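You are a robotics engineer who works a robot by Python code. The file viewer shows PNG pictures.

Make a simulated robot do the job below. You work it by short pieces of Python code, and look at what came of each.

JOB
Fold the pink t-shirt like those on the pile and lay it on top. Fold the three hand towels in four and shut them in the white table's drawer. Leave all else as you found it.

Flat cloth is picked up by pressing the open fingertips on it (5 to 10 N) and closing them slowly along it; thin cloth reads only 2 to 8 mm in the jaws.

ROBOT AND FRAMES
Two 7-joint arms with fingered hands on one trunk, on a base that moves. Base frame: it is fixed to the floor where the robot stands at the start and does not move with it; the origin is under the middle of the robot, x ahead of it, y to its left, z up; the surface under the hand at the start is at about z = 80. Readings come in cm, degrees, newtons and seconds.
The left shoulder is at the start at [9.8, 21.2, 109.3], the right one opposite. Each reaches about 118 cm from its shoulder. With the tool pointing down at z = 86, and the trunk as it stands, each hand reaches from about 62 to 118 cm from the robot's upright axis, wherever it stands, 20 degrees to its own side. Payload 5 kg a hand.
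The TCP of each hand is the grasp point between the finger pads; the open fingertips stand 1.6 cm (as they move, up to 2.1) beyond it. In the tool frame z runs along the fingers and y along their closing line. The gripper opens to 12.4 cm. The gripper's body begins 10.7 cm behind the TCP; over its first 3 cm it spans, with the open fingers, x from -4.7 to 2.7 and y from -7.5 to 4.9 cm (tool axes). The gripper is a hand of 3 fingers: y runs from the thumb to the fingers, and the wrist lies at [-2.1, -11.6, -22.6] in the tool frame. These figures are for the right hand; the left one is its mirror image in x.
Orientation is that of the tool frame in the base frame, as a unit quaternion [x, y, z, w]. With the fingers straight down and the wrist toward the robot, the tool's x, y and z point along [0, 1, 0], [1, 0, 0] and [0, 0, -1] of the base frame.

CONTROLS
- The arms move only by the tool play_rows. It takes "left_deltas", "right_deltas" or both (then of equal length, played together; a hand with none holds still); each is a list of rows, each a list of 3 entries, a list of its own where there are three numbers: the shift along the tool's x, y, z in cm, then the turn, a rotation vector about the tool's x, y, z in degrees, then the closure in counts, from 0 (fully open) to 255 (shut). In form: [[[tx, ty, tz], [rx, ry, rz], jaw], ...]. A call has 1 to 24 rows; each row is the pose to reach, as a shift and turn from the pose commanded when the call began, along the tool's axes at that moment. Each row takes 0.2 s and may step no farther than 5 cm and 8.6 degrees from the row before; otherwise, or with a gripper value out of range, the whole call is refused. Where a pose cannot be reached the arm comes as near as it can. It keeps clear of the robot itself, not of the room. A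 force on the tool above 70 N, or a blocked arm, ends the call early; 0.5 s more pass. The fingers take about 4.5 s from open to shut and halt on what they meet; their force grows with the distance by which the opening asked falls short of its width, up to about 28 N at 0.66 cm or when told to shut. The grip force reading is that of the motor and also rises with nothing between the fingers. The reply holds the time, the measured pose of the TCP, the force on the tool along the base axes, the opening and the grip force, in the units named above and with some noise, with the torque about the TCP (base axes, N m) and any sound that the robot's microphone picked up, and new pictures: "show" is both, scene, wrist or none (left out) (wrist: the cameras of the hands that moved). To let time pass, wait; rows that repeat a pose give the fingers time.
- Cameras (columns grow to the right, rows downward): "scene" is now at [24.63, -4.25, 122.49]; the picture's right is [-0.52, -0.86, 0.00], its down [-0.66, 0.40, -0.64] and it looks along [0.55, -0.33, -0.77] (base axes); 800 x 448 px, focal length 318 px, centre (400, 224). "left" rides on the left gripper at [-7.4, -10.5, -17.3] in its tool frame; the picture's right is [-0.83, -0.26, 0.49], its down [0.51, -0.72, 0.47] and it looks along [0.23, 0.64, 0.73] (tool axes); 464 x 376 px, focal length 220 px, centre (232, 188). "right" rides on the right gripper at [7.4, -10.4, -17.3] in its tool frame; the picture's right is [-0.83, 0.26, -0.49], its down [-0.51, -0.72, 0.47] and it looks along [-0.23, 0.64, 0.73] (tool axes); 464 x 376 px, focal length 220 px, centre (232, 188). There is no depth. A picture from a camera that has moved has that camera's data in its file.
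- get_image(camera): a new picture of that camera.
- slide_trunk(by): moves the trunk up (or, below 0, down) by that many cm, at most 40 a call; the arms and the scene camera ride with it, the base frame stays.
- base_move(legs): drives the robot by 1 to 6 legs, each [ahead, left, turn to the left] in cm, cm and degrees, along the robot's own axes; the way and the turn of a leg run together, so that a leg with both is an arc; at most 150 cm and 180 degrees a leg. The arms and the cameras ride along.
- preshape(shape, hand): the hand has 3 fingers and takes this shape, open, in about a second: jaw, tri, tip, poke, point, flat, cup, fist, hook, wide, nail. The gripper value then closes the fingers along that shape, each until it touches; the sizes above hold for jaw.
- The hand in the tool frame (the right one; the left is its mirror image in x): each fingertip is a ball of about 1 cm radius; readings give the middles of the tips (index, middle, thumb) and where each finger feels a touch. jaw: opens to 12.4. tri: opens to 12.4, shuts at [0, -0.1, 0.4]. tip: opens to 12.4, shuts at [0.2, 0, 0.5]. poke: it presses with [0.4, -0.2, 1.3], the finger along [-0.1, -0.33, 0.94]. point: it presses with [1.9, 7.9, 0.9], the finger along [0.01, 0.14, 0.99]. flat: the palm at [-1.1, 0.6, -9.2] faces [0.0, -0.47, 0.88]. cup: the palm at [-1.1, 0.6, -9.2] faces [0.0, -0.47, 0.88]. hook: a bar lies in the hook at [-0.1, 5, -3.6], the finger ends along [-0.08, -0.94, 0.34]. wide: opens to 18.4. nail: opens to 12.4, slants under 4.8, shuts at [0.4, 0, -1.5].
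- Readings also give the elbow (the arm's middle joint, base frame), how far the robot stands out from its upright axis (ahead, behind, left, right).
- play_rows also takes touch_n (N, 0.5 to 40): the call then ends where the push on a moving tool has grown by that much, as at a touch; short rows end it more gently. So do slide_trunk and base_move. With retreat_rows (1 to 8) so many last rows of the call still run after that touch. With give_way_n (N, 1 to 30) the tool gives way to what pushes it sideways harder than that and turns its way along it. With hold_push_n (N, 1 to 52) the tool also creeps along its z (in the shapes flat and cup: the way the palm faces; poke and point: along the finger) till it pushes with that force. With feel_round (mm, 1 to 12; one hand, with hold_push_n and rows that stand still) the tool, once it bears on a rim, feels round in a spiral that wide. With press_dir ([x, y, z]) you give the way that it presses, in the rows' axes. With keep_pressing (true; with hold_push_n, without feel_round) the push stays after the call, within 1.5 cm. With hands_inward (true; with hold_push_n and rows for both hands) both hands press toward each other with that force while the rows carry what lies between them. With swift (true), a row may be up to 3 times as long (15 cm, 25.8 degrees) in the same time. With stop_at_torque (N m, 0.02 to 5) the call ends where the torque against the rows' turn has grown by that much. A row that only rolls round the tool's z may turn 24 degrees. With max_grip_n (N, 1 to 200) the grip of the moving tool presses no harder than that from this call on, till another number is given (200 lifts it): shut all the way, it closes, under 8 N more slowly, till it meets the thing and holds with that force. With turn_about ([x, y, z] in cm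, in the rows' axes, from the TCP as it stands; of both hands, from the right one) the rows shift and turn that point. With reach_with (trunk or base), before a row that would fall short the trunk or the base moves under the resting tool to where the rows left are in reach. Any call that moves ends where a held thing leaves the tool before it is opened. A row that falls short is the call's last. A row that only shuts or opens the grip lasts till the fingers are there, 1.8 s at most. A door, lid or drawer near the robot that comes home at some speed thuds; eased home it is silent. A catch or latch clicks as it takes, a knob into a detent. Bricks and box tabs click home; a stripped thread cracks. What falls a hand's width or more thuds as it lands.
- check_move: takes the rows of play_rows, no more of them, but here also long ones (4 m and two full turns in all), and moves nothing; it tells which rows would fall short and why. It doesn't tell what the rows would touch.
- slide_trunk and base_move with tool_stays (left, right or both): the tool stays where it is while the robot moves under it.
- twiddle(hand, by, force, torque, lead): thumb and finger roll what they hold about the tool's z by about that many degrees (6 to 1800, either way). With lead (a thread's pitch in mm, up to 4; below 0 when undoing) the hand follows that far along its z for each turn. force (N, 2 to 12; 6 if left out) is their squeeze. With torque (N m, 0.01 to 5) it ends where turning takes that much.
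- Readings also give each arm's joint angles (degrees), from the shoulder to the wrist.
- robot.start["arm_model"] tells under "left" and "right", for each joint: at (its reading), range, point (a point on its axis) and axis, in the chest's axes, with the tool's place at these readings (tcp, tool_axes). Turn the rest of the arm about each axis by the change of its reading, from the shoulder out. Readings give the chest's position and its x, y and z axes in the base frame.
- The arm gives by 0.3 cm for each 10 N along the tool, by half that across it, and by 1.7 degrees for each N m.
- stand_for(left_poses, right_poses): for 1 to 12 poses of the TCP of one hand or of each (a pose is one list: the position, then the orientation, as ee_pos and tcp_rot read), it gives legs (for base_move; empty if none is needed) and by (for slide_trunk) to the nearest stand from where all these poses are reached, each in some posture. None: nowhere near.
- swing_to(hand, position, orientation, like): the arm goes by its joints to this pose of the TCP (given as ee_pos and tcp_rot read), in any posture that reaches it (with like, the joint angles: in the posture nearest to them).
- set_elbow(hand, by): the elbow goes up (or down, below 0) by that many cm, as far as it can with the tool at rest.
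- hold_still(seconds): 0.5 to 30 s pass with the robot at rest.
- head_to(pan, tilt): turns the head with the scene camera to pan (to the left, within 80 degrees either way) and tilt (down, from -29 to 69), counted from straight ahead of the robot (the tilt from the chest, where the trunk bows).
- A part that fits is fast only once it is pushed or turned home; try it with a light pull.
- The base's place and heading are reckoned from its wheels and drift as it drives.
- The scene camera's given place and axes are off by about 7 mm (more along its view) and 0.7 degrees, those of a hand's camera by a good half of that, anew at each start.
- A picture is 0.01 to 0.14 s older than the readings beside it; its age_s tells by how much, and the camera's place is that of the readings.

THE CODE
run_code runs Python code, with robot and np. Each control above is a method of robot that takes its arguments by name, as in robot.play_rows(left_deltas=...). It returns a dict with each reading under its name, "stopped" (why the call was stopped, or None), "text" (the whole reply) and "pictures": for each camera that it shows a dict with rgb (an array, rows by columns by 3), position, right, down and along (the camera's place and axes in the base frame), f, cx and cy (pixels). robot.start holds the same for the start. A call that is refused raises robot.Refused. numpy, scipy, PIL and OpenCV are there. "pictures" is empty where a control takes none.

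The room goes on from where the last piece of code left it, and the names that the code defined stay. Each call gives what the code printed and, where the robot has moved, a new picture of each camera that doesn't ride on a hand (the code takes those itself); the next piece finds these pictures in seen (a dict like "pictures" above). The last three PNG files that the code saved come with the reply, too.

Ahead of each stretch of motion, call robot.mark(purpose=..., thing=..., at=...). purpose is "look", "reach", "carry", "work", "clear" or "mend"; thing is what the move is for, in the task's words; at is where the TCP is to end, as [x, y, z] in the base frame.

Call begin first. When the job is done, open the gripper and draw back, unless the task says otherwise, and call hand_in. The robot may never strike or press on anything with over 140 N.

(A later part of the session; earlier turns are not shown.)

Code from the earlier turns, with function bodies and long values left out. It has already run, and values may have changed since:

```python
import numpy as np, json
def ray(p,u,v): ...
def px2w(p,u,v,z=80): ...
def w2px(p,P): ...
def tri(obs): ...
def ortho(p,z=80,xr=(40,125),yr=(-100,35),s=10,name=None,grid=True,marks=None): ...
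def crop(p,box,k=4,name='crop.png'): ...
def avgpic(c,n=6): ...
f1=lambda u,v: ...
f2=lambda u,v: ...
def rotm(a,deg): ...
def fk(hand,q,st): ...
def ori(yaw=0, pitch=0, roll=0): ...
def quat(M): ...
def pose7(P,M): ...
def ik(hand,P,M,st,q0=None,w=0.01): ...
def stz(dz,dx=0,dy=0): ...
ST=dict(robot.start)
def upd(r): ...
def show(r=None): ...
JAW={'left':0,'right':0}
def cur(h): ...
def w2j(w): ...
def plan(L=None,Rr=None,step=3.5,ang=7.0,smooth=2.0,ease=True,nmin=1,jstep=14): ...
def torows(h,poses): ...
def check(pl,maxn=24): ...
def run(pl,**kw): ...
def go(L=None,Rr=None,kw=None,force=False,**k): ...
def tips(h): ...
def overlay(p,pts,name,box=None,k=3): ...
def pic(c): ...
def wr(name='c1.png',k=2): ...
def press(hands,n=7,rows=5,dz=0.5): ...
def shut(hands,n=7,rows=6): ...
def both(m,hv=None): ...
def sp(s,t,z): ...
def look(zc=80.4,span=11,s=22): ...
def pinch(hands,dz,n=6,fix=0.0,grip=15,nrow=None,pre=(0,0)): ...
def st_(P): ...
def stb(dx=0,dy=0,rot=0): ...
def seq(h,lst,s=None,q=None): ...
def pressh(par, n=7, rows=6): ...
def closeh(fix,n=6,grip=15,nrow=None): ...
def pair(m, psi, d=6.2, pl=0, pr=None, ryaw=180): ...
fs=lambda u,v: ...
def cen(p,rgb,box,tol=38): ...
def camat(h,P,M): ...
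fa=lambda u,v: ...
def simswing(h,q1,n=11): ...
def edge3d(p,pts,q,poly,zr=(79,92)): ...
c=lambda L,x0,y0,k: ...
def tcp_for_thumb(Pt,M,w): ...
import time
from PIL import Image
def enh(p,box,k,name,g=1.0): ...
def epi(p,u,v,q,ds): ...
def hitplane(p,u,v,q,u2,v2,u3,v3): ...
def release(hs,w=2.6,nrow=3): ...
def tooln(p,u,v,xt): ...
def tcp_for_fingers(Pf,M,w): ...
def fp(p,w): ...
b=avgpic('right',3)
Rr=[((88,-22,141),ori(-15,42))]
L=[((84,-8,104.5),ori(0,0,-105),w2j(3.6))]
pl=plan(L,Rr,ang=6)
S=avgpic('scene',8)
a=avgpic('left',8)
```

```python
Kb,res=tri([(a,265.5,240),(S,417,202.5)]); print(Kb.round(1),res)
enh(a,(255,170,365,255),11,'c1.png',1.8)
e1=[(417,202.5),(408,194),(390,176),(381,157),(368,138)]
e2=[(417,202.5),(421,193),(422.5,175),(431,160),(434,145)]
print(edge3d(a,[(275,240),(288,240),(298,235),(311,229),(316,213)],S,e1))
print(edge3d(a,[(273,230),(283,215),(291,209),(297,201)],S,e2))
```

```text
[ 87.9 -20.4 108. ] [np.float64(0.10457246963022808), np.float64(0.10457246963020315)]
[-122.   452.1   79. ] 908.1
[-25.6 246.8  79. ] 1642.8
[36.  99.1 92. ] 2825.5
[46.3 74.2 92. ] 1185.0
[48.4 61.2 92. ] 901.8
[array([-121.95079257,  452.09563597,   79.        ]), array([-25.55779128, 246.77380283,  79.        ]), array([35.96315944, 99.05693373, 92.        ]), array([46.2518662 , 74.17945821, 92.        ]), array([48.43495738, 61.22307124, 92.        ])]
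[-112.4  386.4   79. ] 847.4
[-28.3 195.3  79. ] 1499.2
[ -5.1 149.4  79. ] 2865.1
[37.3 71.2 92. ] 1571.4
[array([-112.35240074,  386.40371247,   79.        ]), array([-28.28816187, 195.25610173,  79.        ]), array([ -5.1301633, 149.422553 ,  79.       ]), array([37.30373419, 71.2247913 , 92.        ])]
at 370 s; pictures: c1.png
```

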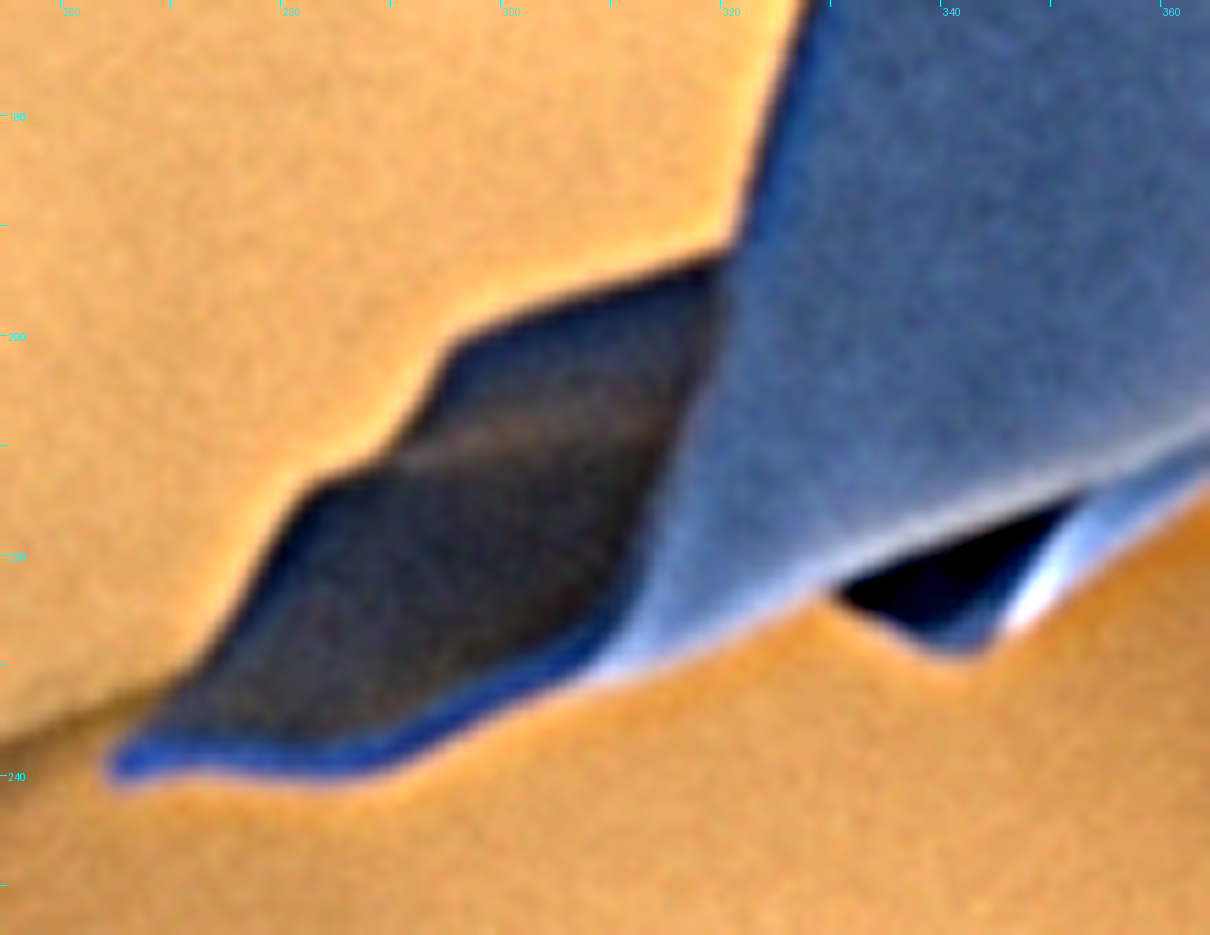

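```python
def edge3(p,pts,q,poly,tr=(12,60)):
    poly=np.array(poly,float); dense=np.concatenate([np.linspace(poly[i],poly[i+1],40) for i in range(len(poly)-1)])
    out=[]
    for u,v in pts:
        o,d=ray(p,u,v); d=d/np.linalg.norm(d); P=o+np.linspace(*tr,481)[:,None]*d; uv,_=w2px(q,P)
        e=np.linalg.norm(uv[:,None]-dense[None],axis=2).min(1); i=e.argmin(); out.append(P[i]); print((u,v),P[i].round(1),round(e[i],1))
    return np.array(out)
E1=edge3(a,[(275,238.5),(288,238.5),(298,234),(310,228),(315,213)],S,e1)
E2=edge3(a,[(273,230),(283,215),(291,210),(297,201)],S,e2)
```

```text
(275, 238.5) [ 87.1 -19.6 109.2] 0.2
(288, 238.5) [ 86.  -18.8 110.8] 0.2
(298, 234) [ 85.7 -17.7 112.1] 0.3
(310, 228) [ 85.3 -16.6 113.7] 0.3
(315, 213) [ 86.4 -15.4 114.9] 0.3
(273, 230) [ 89.4 -21.6 109.6] 0.1
(283, 215) [ 91.8 -22.6 112.3] 0.2
(291, 210) [ 93.1 -24.4 114.2] 0.1
(297, 201) [ 95.  -25.4 116.2] 0.2
at 370 s; pictures: none, as the robot has not moved
```

```python
Mg=ori(44,0,-112)
G=np.array([88.2,-20.2,111.4])-0.3*Mg[:,2]-0.25*Mg[:,1]
W=[(G-7*Mg[:,2],Mg),(G,Mg)]
seq('left',W); print(((np.r_[[Kb],E1,E2]-G)@Mg).round(1))
r=go([W[0]],None,step=2.5)
a=avgpic('left',3); S=avgpic('scene',3)
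ft=np.array(ST['left_fingertips'])
overlay(a,[G+Mg@t for t in ft]+[Kb],'c1.png',(170,130,370,300),5)
overlay(S,[G+Mg@t for t in ft]+[Kb]+list(tips('left')),'c3.png',(340,120,460,250),7)
```

```text
left [ 83. -16. 109.] [ 32.   5. -39. 117. 111.  35. -13.] err 0.0 el [31. 18. 80.]
  left [ 88. -20. 111.] [ 38.  -1. -39. 110. 113.  36. -16.] err 0.0 el [36. 13. 81.]
[[ 3.1 -0.1 -1. ]
 [ 1.6 -0.1 -1.6]
 [-0.4 -0.3 -2.3]
 [-2.   0.2 -2.7]
 [-3.8  0.7 -3.1]
 [-5.   2.3 -2.7]
 [ 2.3  0.2  1.4]
 [ 0.8  1.2  4.5]
 [-0.2  0.9  7.3]
 [-1.3  1.5 10. ]]
left [83.27, -15.44, 108.67] F [2.5, 2.6, -0.9] w 3.39 g 0.0 q [49.0, 19.6, -58.1, 117.1, 115.3, 57.0, 0.0] el [42.9, 29.4, 85.48]
right [88.01, -22.04, 141.05] F [0.1, 0.0, -0.7] w 0.81 g 19.9 q [123.9, 46.5, -67.2, 125.2, 30.5, -102.0, 72.1] el [57.0, -58.51, 133.81]
at 373 s; pictures: scene, c1.png, c3.png
```

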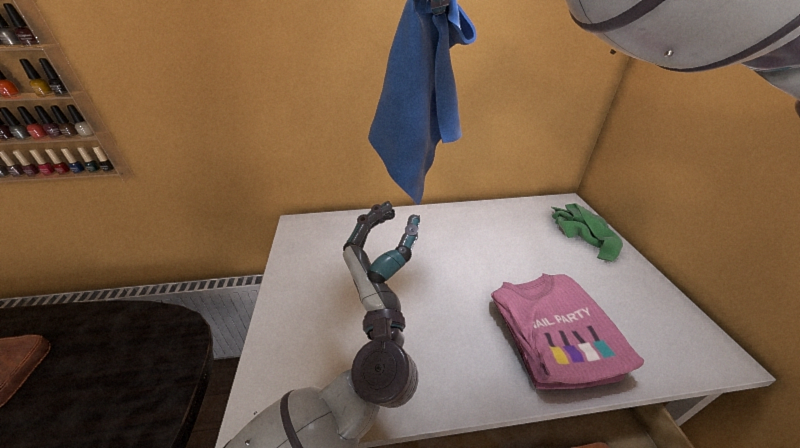

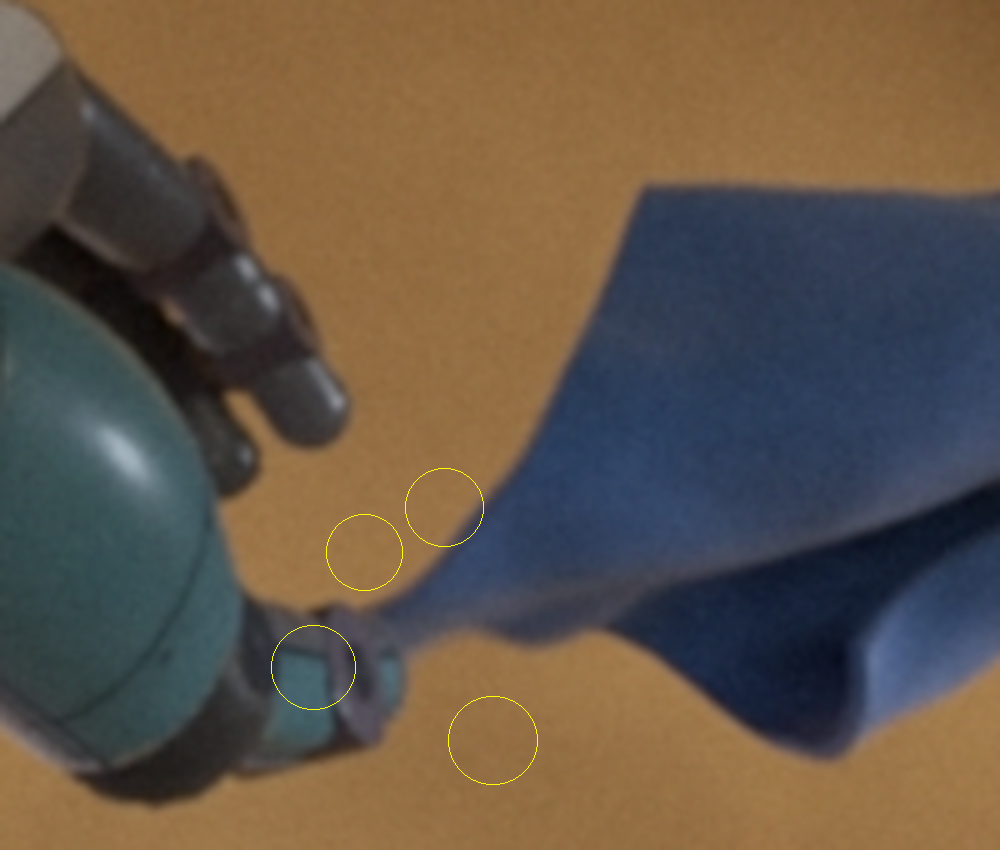

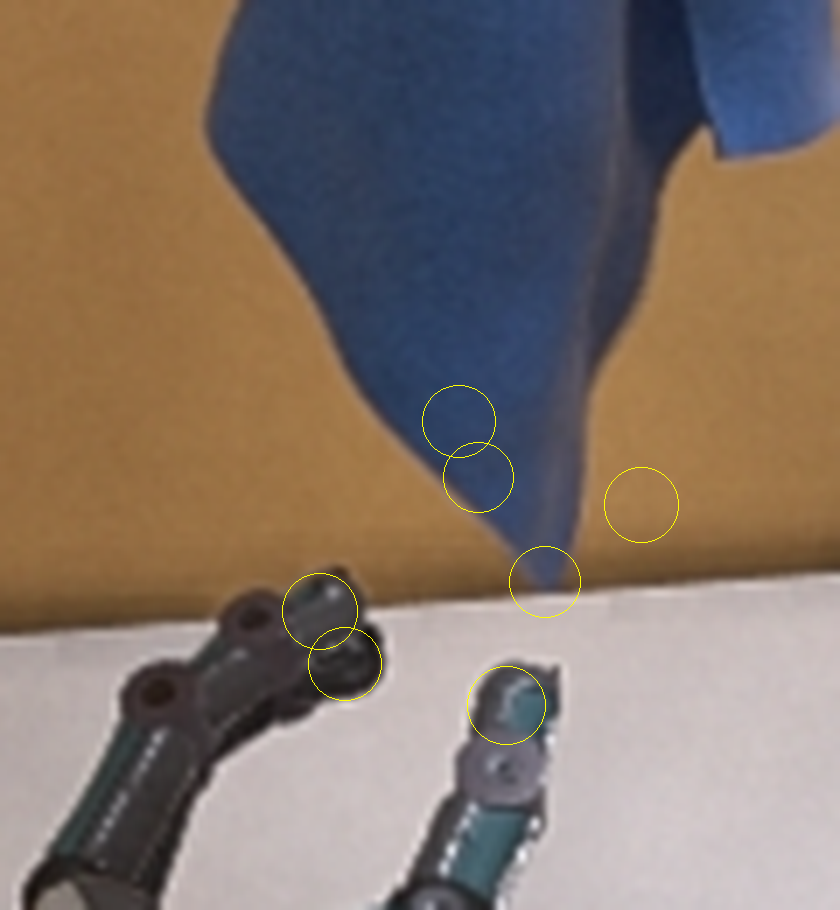

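```python
r=go([W[1]],None,step=1.8)
r=closeh({'left':0},n=0,grip=20)
a=avgpic('left',2); S=avgpic('scene',2)
enh(a,(170,130,370,300),5,'c1.png',1.5); enh(S,(340,120,460,250),7,'c3.png',1.4)
```

```text
left [87.91, -20.17, 111.34] F [2.3, 2.8, -0.8] w 3.39 g 0.0 q [54.7, 13.2, -57.9, 110.1, 118.3, 56.5, -2.1] el [47.61, 24.22, 86.7]
right [87.98, -22.0, 141.04] F [0.2, -0.1, -0.7] w 0.81 g 19.9 q [123.9, 46.5, -67.2, 125.2, 30.5, -102.1, 72.1] el [57.0, -58.5, 133.7]
left [87.9, -20.17, 111.32] F [2.5, 2.6, -0.9] w 0.73 g 20.0 q [54.7, 13.2, -57.9, 110.2, 118.4, 56.5, -2.1] el [47.49, 24.19, 86.7]
right [87.98, -22.02, 141.05] F [0.1, 0.0, -0.5] w 0.81 g 19.8 q [123.9, 46.5, -67.2, 125.2, 30.5, -102.1, 72.1] el [57.0, -58.52, 133.79]
[('left', [[-0.93, 1.11, 0.36], [1.63, 1.03, 0.21], [-0.05, -0.73, 0.12]])]
at 380 s; pictures: scene, c1.png, c3.png
```

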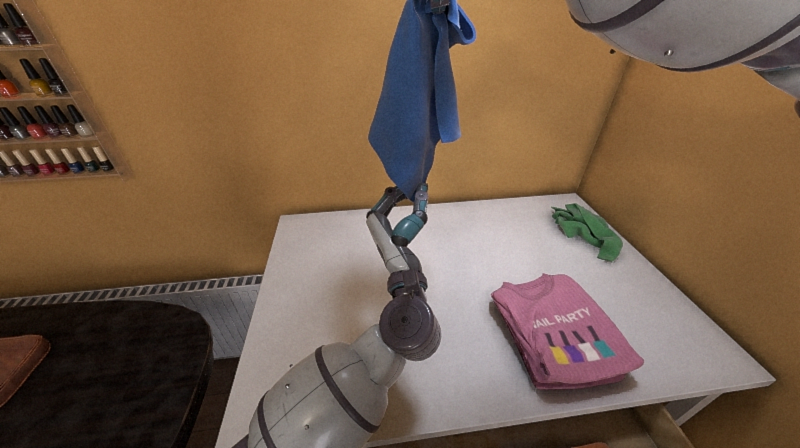

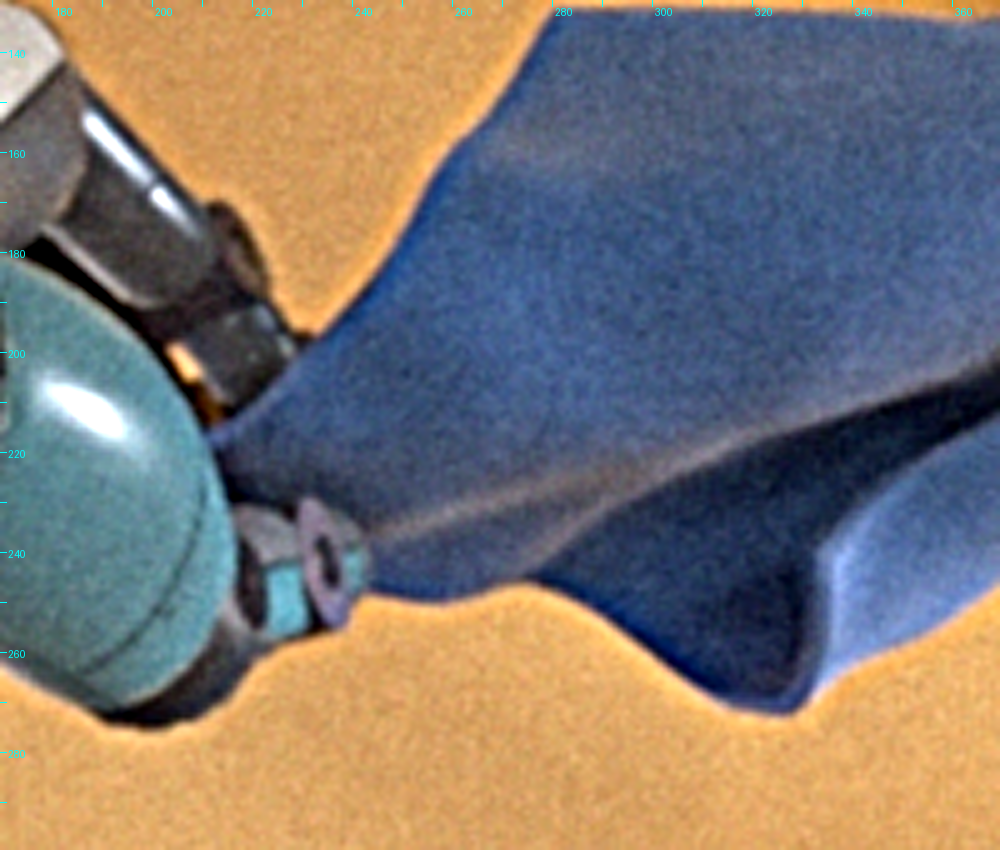

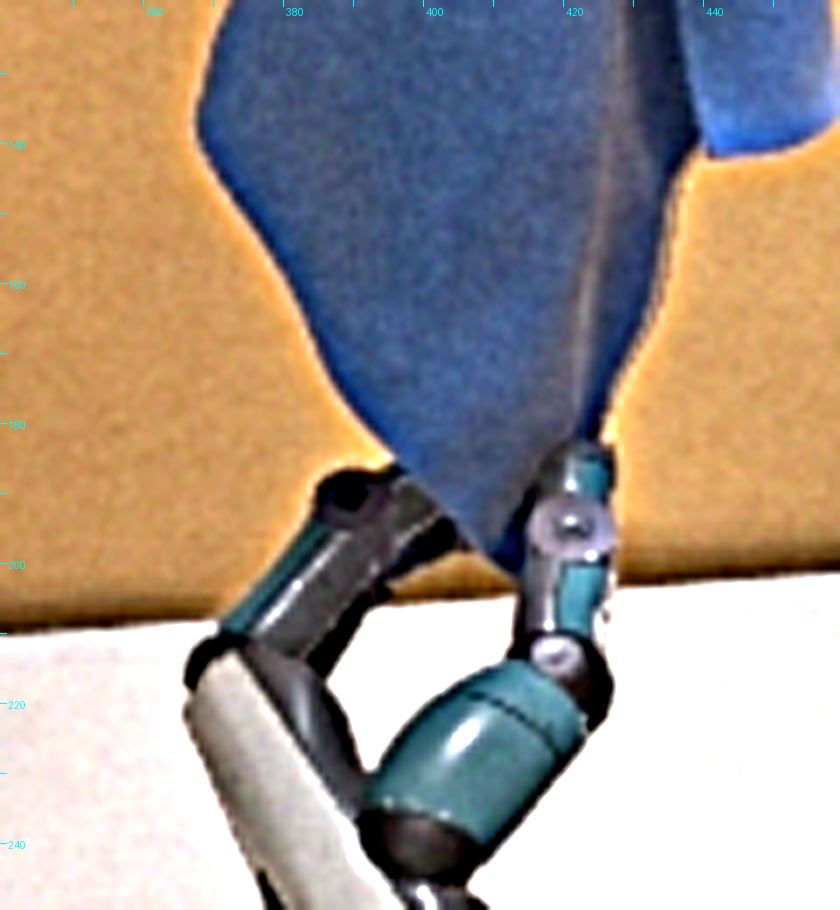

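```python
L=[((88,-9,115),ori(27,8,-80)),((88,-2,125),ori(12,20,-40)),((88,2,138),ori(0,35,0))]
Rr=[((89,-25,135),ori(0,36)),((90,-25,125),ori(20,26)),((91,-13,115),ori(35,15))]
pl=plan(L,Rr,step=2.8,ang=7); print([round(float(np.linalg.norm(l[0]-r_[0])),1) for l,r_ in zip(pl['left'],pl['right'])]); print(check(pl)[1][:400])
robot.mark(purpose='carry',thing='blue hand towel',at=[88,2,138])
r=go(L,Rr,step=2.8,ang=7)
robot.mark(purpose='clear',thing='blue hand towel',at=[84,-25,102])
r=upd(robot.play_rows(right_deltas=[[[0,0,0],[0,0,0],int(w2j(w))] for w in (1.5,2.5,3.6,3.6)])); JAW['right']=w2j(3.6)
r=go(None,[((90,-19,115.5),ori(38,18)),((87,-25,108),ori(43,26)),((84,-25,102),ori(45,30))],step=3.0)
time.sleep(2.5)
S=avgpic('scene',5); b=avgpic('right',4); a=avgpic('left',2)
enh(S,(220,10,420,310),4,'c3.png',1.3)
Image.fromarray(b['rgb']).resize((1160,940),Image.LANCZOS).save('c1.png')
Image.fromarray(a['rgb']).resize((928,752),Image.LANCZOS).save('c2.png')
```

```text
[29.0, 27.6, 26.5, 25.9, 25.5, 24.8, 23.6, 22.5, 21.9, 21.8, 22.2, 22.3, 21.9, 21.9, 22.7, 24.3, 26.4, 27.6]
left hand would fall short: row 7, 8, 9, 10, 11, 12, 13, 14, 15, 16, 17, 18 (row 7: joint 3, 5 at its end (1 is at the shoulder); short by 1.9 cm and 6.0 degrees; another posture of the arm reaches the last pose; with reach_with the robot looks for a place from which the rows are in reach)
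left fingertips at the last pose, as now bent (base frame): [[89.0, 1.1, 138.2], [88.7, 3.6, 138.3], [87.5, 1
Traceback (most recent call last):
  File "code142", line 5, in <module>
    r=go(L,Rr,step=2.8,ang=7)
  File "code10", line 62, in go
    raise RuntimeError('NOT MOVED: '+t)
RuntimeError: NOT MOVED: left hand would fall short: row 7, 8, 9, 10, 11, 12, 13, 14, 15, 16, 17, 18 (row 7: joint 3, 5 at its end (1 is at the shoulder); short by 1.9 cm and 6.0 degrees; another posture of the arm reaches the last pose; with reach_with the robot looks for a place from which the rows are in reach)
left fingertips at the last pose, as now bent (base frame): [[89.0, 1.1, 138.2], [88.7, 3.6, 138.3], [87.5, 1.8, 137.5]]
right fingertips at the last pose, as now bent (base frame): [[91.6, -11.4, 114.9], [92.8, -13.6, 114.9], [90.2, -13.5, 114.6]]
at 380 s; pictures: scene
```

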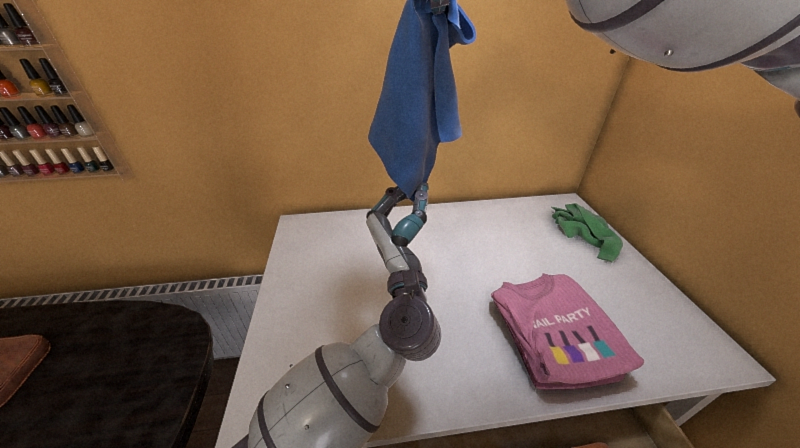

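```python
L=[((86,-13,111),ori(8,0,-108)),((86,-6,115),ori(-10,3,-85)),((87,-1,125),ori(-10,18,-40)),((88,2,138),ori(-5,35,0))]
Rr=[((88.5,-23,138),ori(-8,40)),((89,-24,133),ori(3,35)),((90,-24,124),ori(20,26)),((91,-13,115),ori(35,15))]
pl=plan(L,Rr,step=2.8,ang=7); print([round(float(np.linalg.norm(l[0]-r_[0])),1) for l,r_ in zip(pl['left'],pl['right'])]); print(check(pl)[1][:400])
seq('left',[x[:2] for x in pl['left'][::2]])
```

```text
[29.6, 29.3, 29.0, 28.9, 28.8, 28.3, 27.4, 26.5, 25.9, 25.2, 24.3, 23.3, 22.6, 22.2, 22.2, 22.5, 22.6, 22.3, 22.2, 22.5, 23.5, 24.8, 26.6, 27.6]
every row is in reach
left fingertips at the last pose, as now bent (base frame): [[88.9, 1.0, 138.2], [88.9, 3.5, 138.3], [87.5, 1.9, 137.5]]
right fingertips at the last pose, as now bent (base frame): [[91.6, -11.4, 114.9], [92.8, -13.6, 114.9], [90.2, -13.5, 114.6]]
  left [ 88. -19. 111.] [ 55.  16. -58. 112. 121.  53.  -1.] err 0.0 el [48. 26. 87.]
  left [ 87. -17. 111.] [ 58.  26. -58. 115. 129.  40.   4.] err 0.0 el [48. 35. 91.]
  left [ 86. -14. 111.] [ 59.  34. -56. 115. 132.  23.  12.] err 0.0 el [47. 41. 94.]
  left [ 86. -11. 112.] [ 67.  43. -59. 115. 138.  10.  14.] err 0.0 el [ 49.  47. 101.]
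  left [ 86.  -8. 114.] [ 83.  51. -70. 113. 141.  -1.  17.] err 0.0 el [ 50.  52. 111.]
  left [ 86.  -5. 117.] [103.  56. -87. 113. 138.  -5.  22.] err 0.0 el [ 51.  54. 121.]
  left [ 86.  -4. 119.] [107.  58. -83. 116.  83. -15.  70.] err 0.1 el [ 51.  55. 123.]
  left [ 87.  -2. 122.] [113.  58. -82. 118.  73. -27.  75.] err 0.0 el [ 51.  55. 126.]
  left [ 87.  -1. 125.] [119.  57. -82. 120.  68. -38.  74.] err 0.0 el [ 51.  55. 130.]
  left [ 87.  -0. 129.] [125.  55. -82. 122.  59. -51.  78.] err 0.0 el [ 52.  53. 133.]
  left [ 88.   1. 133.] [131.  51. -83. 123.  53. -64.  79.] err 0.0 el [ 53.  51. 137.]
  left [ 88.   2. 137.] [137.  47. -85. 123.  48. -76.  77.] err 0.0 el [ 55.  49. 141.]
at 380 s; pictures: scene
```

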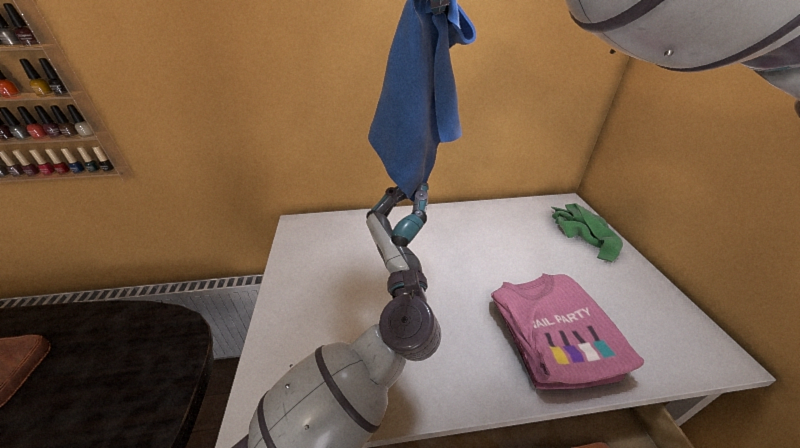

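```python
robot.mark(purpose='carry',thing='blue hand towel',at=[88,2,138])
r=go(L,Rr,step=2.8,ang=7)
assert not r['stopped']
robot.mark(purpose='clear',thing='blue hand towel',at=[84,-25,102])
r=upd(robot.play_rows(right_deltas=[[[0,0,0],[0,0,0],int(w2j(w))] for w in (1.5,2.5,3.6,3.6)])); JAW['right']=w2j(3.6)
r=go(None,[((90,-19,115.5),ori(38,18)),((87,-25,108),ori(43,26)),((84,-25,102),ori(45,30))],step=3.0)
time.sleep(2.5)
S=avgpic('scene',5); b=avgpic('right',4); a=avgpic('left',2)
enh(S,(220,10,420,310),4,'c3.png',1.3)
Image.fromarray(b['rgb']).resize((1160,940),Image.LANCZOS).save('c1.png')
Image.fromarray(a['rgb']).resize((928,752),Image.LANCZOS).save('c2.png')
```

```text
left [87.87, 1.92, 138.0] F [-0.1, 0.5, -1.2] w 0.15 g 20.1 q [127.7, 44.2, -72.2, 123.0, 43.6, -85.1, 70.8] el [57.79, 47.21, 135.8]
right [90.89, -13.1, 114.94] F [0.1, 0.6, 0.9] w 0.7 g 19.8 q [107.9, 50.8, -72.2, 113.7, 65.7, -57.3, 32.2] el [55.11, -61.01, 123.71]
left [87.9, 1.97, 138.05] F [0.0, 0.6, -1.0] w 0.15 g 20.1 q [127.6, 44.3, -72.3, 123.1, 43.6, -85.0, 70.8] el [57.71, 47.18, 135.9]
right [84.02, -24.96, 102.02] F [0.3, 0.3, 0.6] w 3.52 g 0.0 q [89.9, 73.9, -76.2, 120.8, 74.6, -17.9, 4.7] el [37.82, -71.11, 120.48]
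at 396 s; pictures: scene, c3.png, c1.png, c2.png
```

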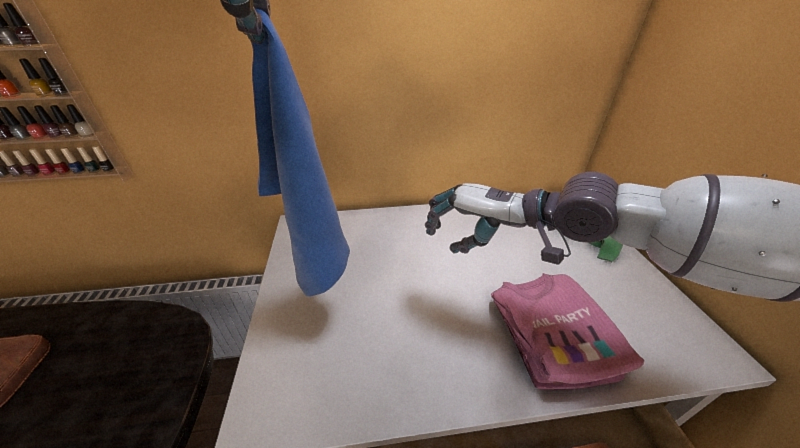

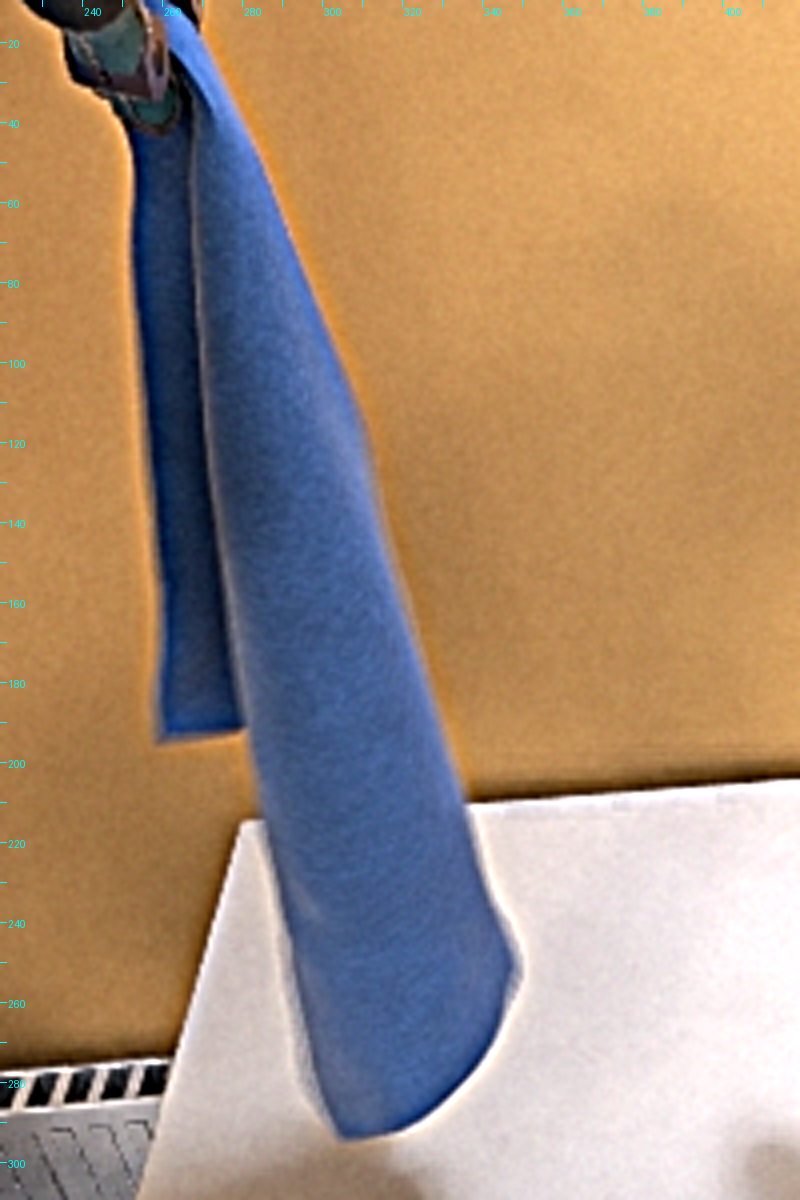

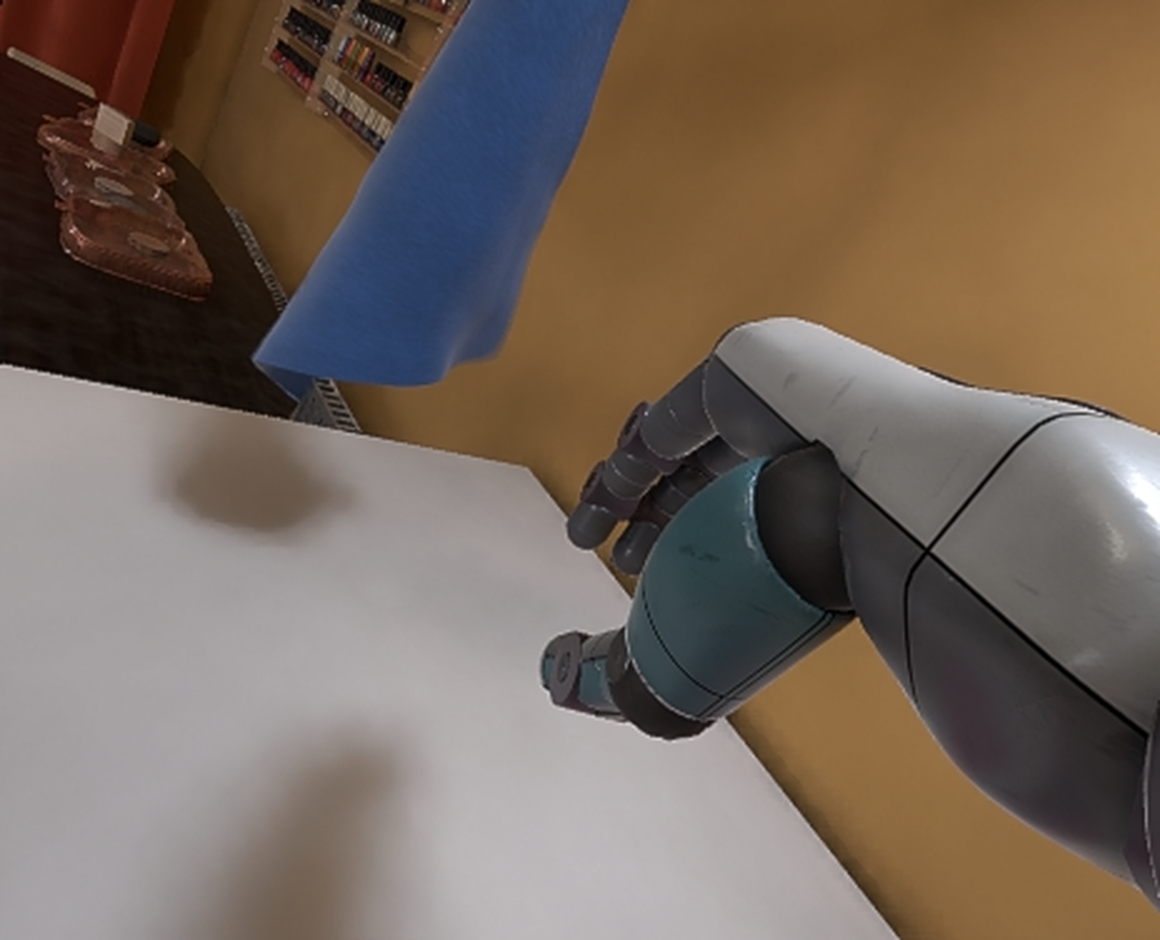

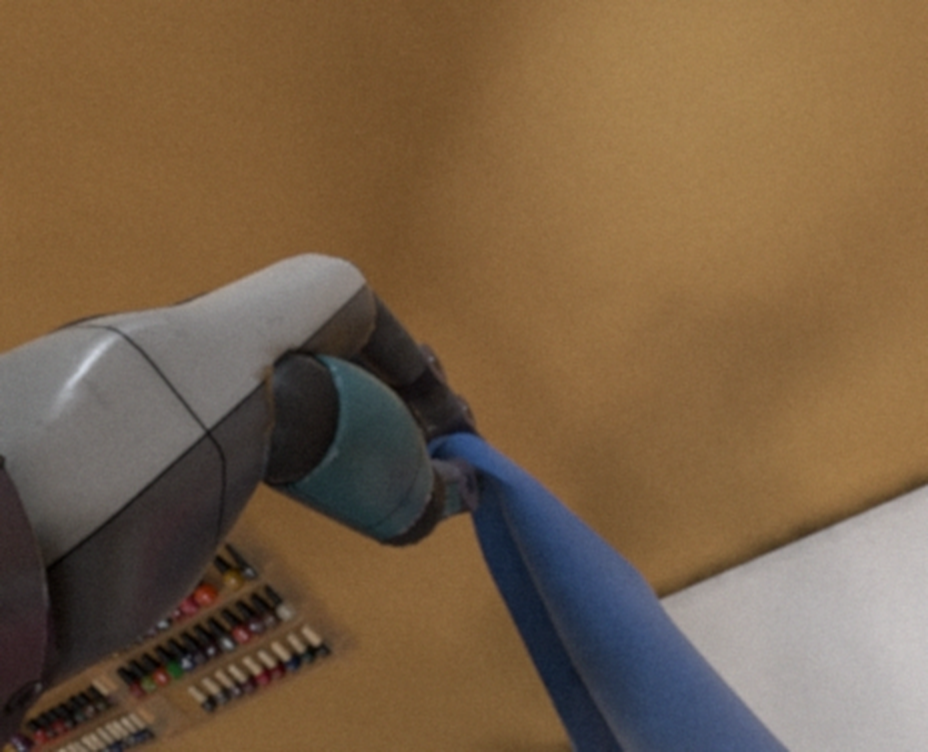

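```python
L=[((86,1,139),ori(-100,35))]
Rr=[((84,-17,101),ori(10,5,68))]
pl=plan(L,Rr,ang=5); print(check(pl)[1][:300])
robot.mark(purpose='reach',thing='blue hand towel',at=[86,-4,100])
r=go(L,Rr,ang=5)
time.sleep(3)
S=avgpic('scene',5); b=avgpic('right',4)
enh(S,(240,140,440,320),6,'c3.png',1.4)
Image.fromarray(b['rgb']).resize((1160,940),Image.LANCZOS).save('c1.png')
```

```text
every row is in reach
left fingertips at the last pose, as now bent (base frame): [[85.0, 0.0, 139.1], [87.3, -0.1, 139.2], [86.2, 1.4, 138.4]]
right fingertips at the last pose, as now bent (base frame): [[86.5, -15.7, 101.9], [86.9, -16.6, 99.7], [81.1, -17.1, 100.6]]
left [86.02, 0.98, 138.95] F [-3.0, -0.4, -0.5] w 0.15 g 19.6 q [109.7, 37.5, -50.2, 82.3, 136.7, -78.3, -46.2] el [61.89, 43.21, 125.7]
right [83.99, -17.0, 101.02] F [0.2, 0.7, -0.1] w 3.52 g 0.0 q [74.4, 64.2, -65.8, 109.5, 134.1, -18.4, 5.3] el [41.4, -67.69, 112.5]
at 402 s; pictures: scene, c3.png, c1.png
```

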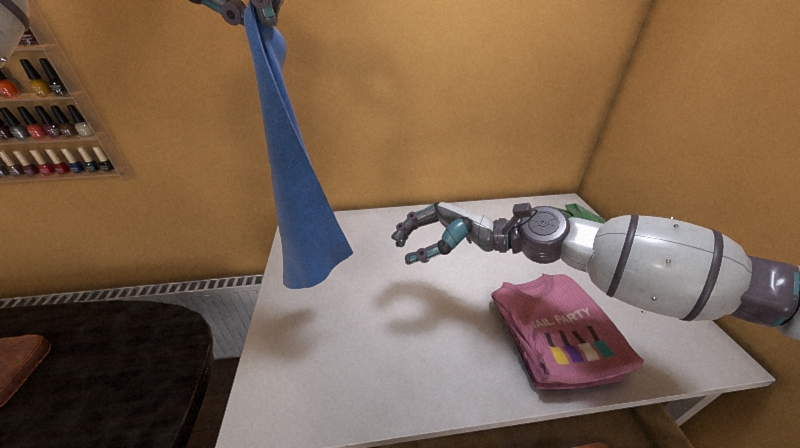

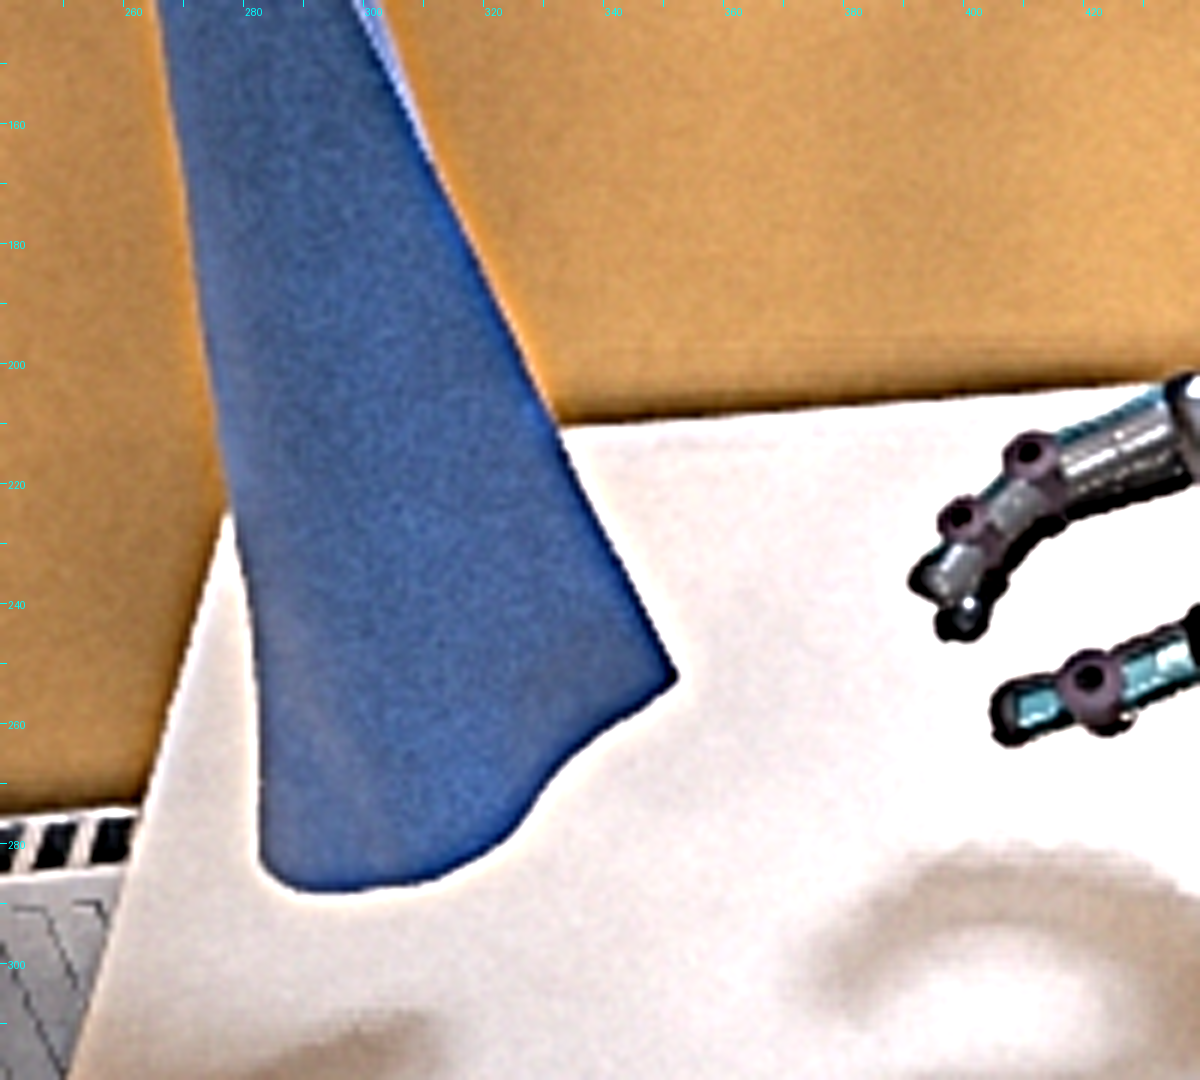

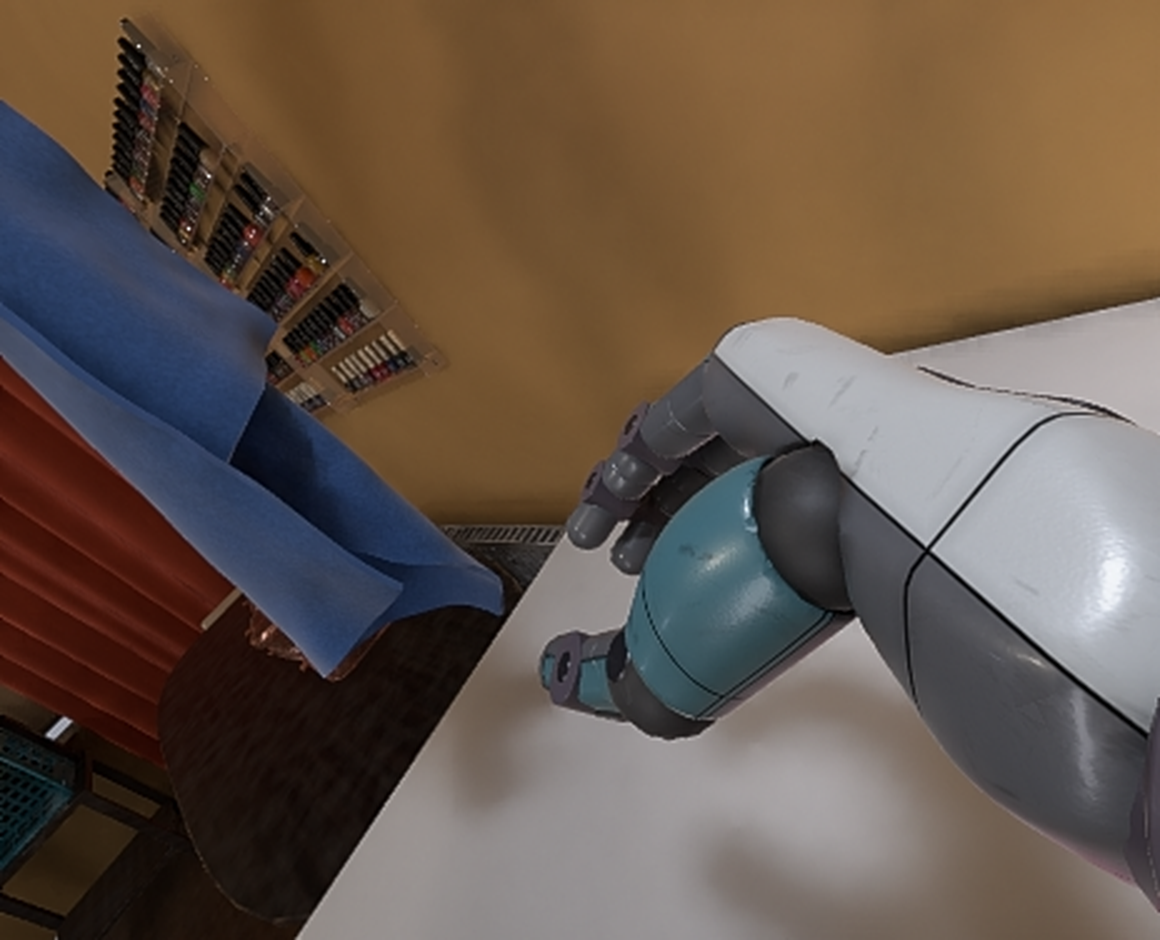

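```python
time.sleep(1.5)
S=avgpic('scene',4); b=avgpic('right',3)
enh(b,(80,170,220,290),8,'c1.png',1.6); enh(S,(300,200,380,300),9,'c3.png',1.4)
Dp,res=tri([(b,160,235),(S,352,252)]); print(Dp.round(1),res)
Eb=edge3(b,[(152,245),(143,256),(133,270)],S,[(352,252),(340,259),(331,268),(324,279),(312,286)])
Ee=edge3(b,[(150,228),(135,218),(110,200)],S,[(352,252),(333,212),(312,168)])
```

```text
[ 82.2  -6.6 102.7] [np.float64(0.08189846911123662), np.float64(0.08189846911122337)]
(152, 245) [ 81.4  -3.9 101.7] 0.0
(143, 256) [ 80.   -2.3 101.1] 0.1
(133, 270) [ 78.2   0.  100. ] 0.1
(150, 228) [ 82.2  -6.2 104.2] 0.1
(135, 218) [ 82.1  -5.7 106.2] 0.5
(110, 200) [ 82.   -4.9 109.5] 0.5
at 402 s; pictures: c1.png, c3.png
```

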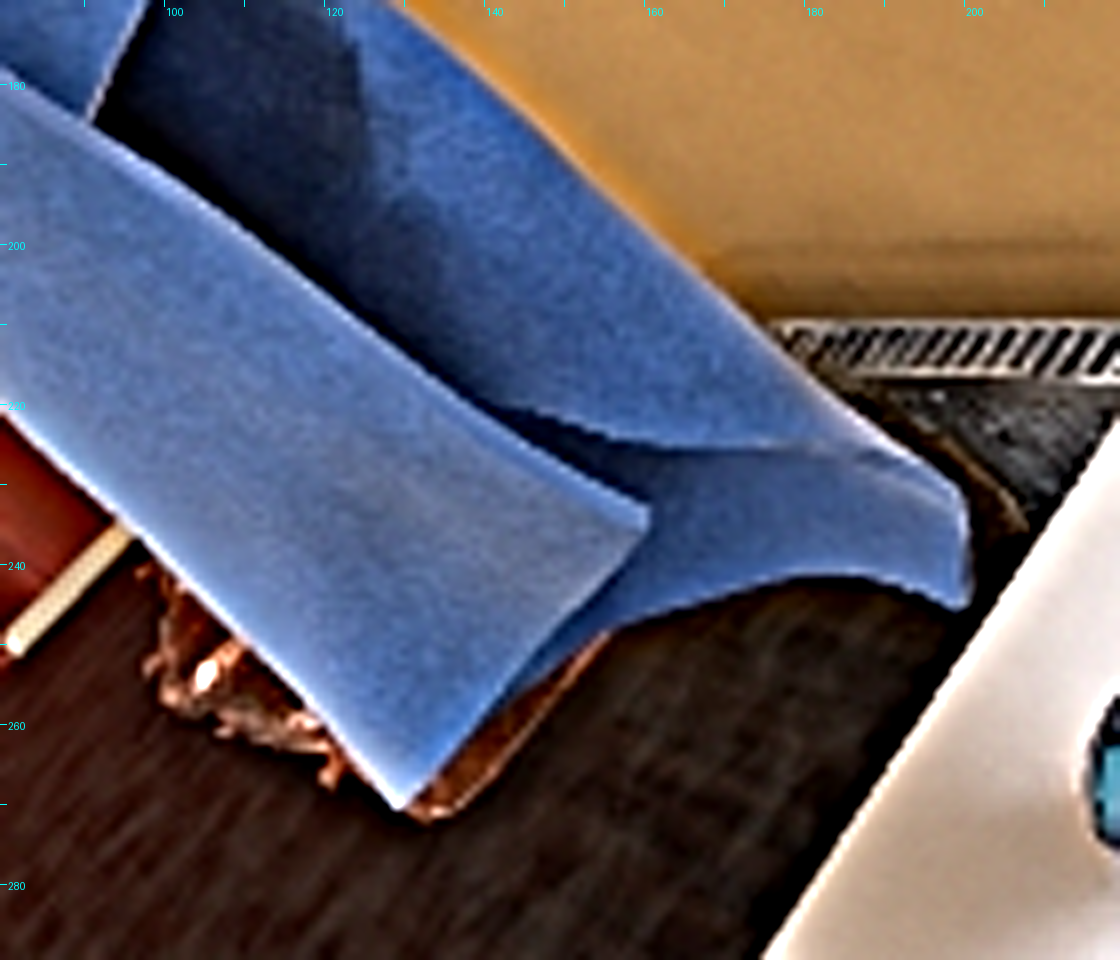

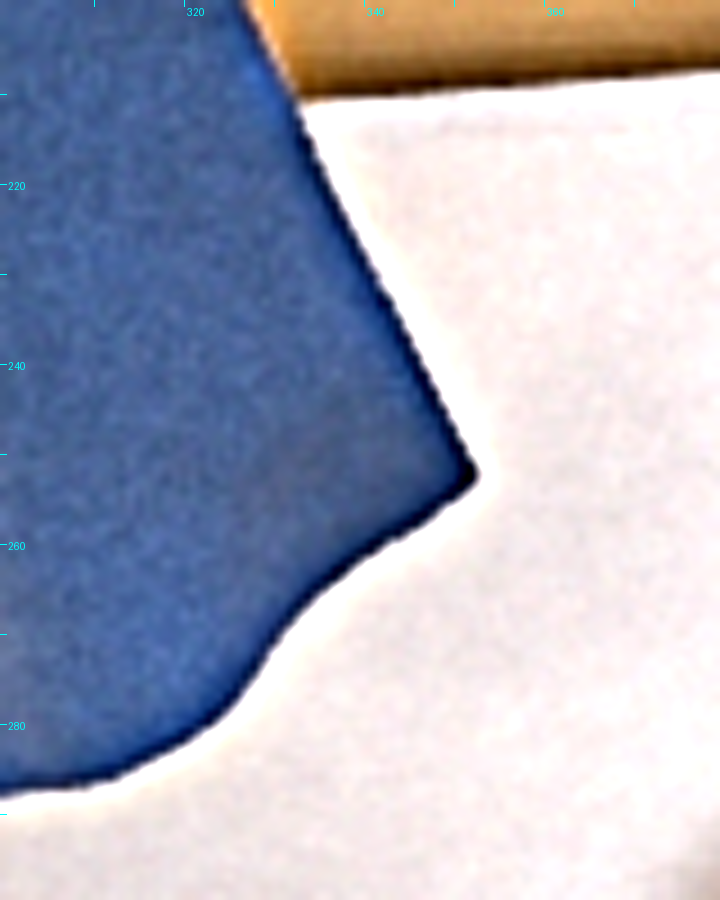

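```python
Mg=ori(18,0,77)
G=np.array([81.4,-3.7,104.5])-0.35*Mg[:,2]+0.1*Mg[:,1]
print(((np.r_[[Dp],Eb,Ee]-G)@Mg).round(1))
robot.mark(purpose='reach',thing='blue hand towel',at=list(G.round(1)))
r=go(None,[(G-6.5*Mg[:,2],Mg)],step=2.5)
b=avgpic('right',2); S=avgpic('scene',2); ft=np.array(ST['right_fingertips'])
overlay(b,[G+Mg@t for t in ft]+[Dp],'c1.png',(120,160,300,310),6)
overlay(S,[G+Mg@t for t in ft]+[Dp]+list(tips('right')),'c3.png',(300,190,420,300),8)
```

```text
[[-2.4 -0.2 -2.1]
 [-2.8 -0.2  0.8]
 [-2.9 -1.   2.9]
 [-3.3 -2.   5.8]
 [-0.9 -0.1 -2.1]
 [ 1.2 -0.1 -2.1]
 [ 4.5  0.1 -2.1]]
left [86.03, 0.96, 138.95] F [-2.8, -0.3, -0.3] w 0.15 g 20.1 q [109.9, 37.5, -50.2, 82.3, 136.7, -78.3, -46.1] el [61.92, 43.2, 125.6]
right [83.6, -9.98, 105.98] F [0.3, 0.4, 0.0] w 3.52 g 0.0 q [79.3, 57.1, -66.4, 107.1, 138.2, -25.4, 11.8] el [46.61, -64.49, 111.19]
at 404 s; pictures: scene, c1.png, c3.png
```

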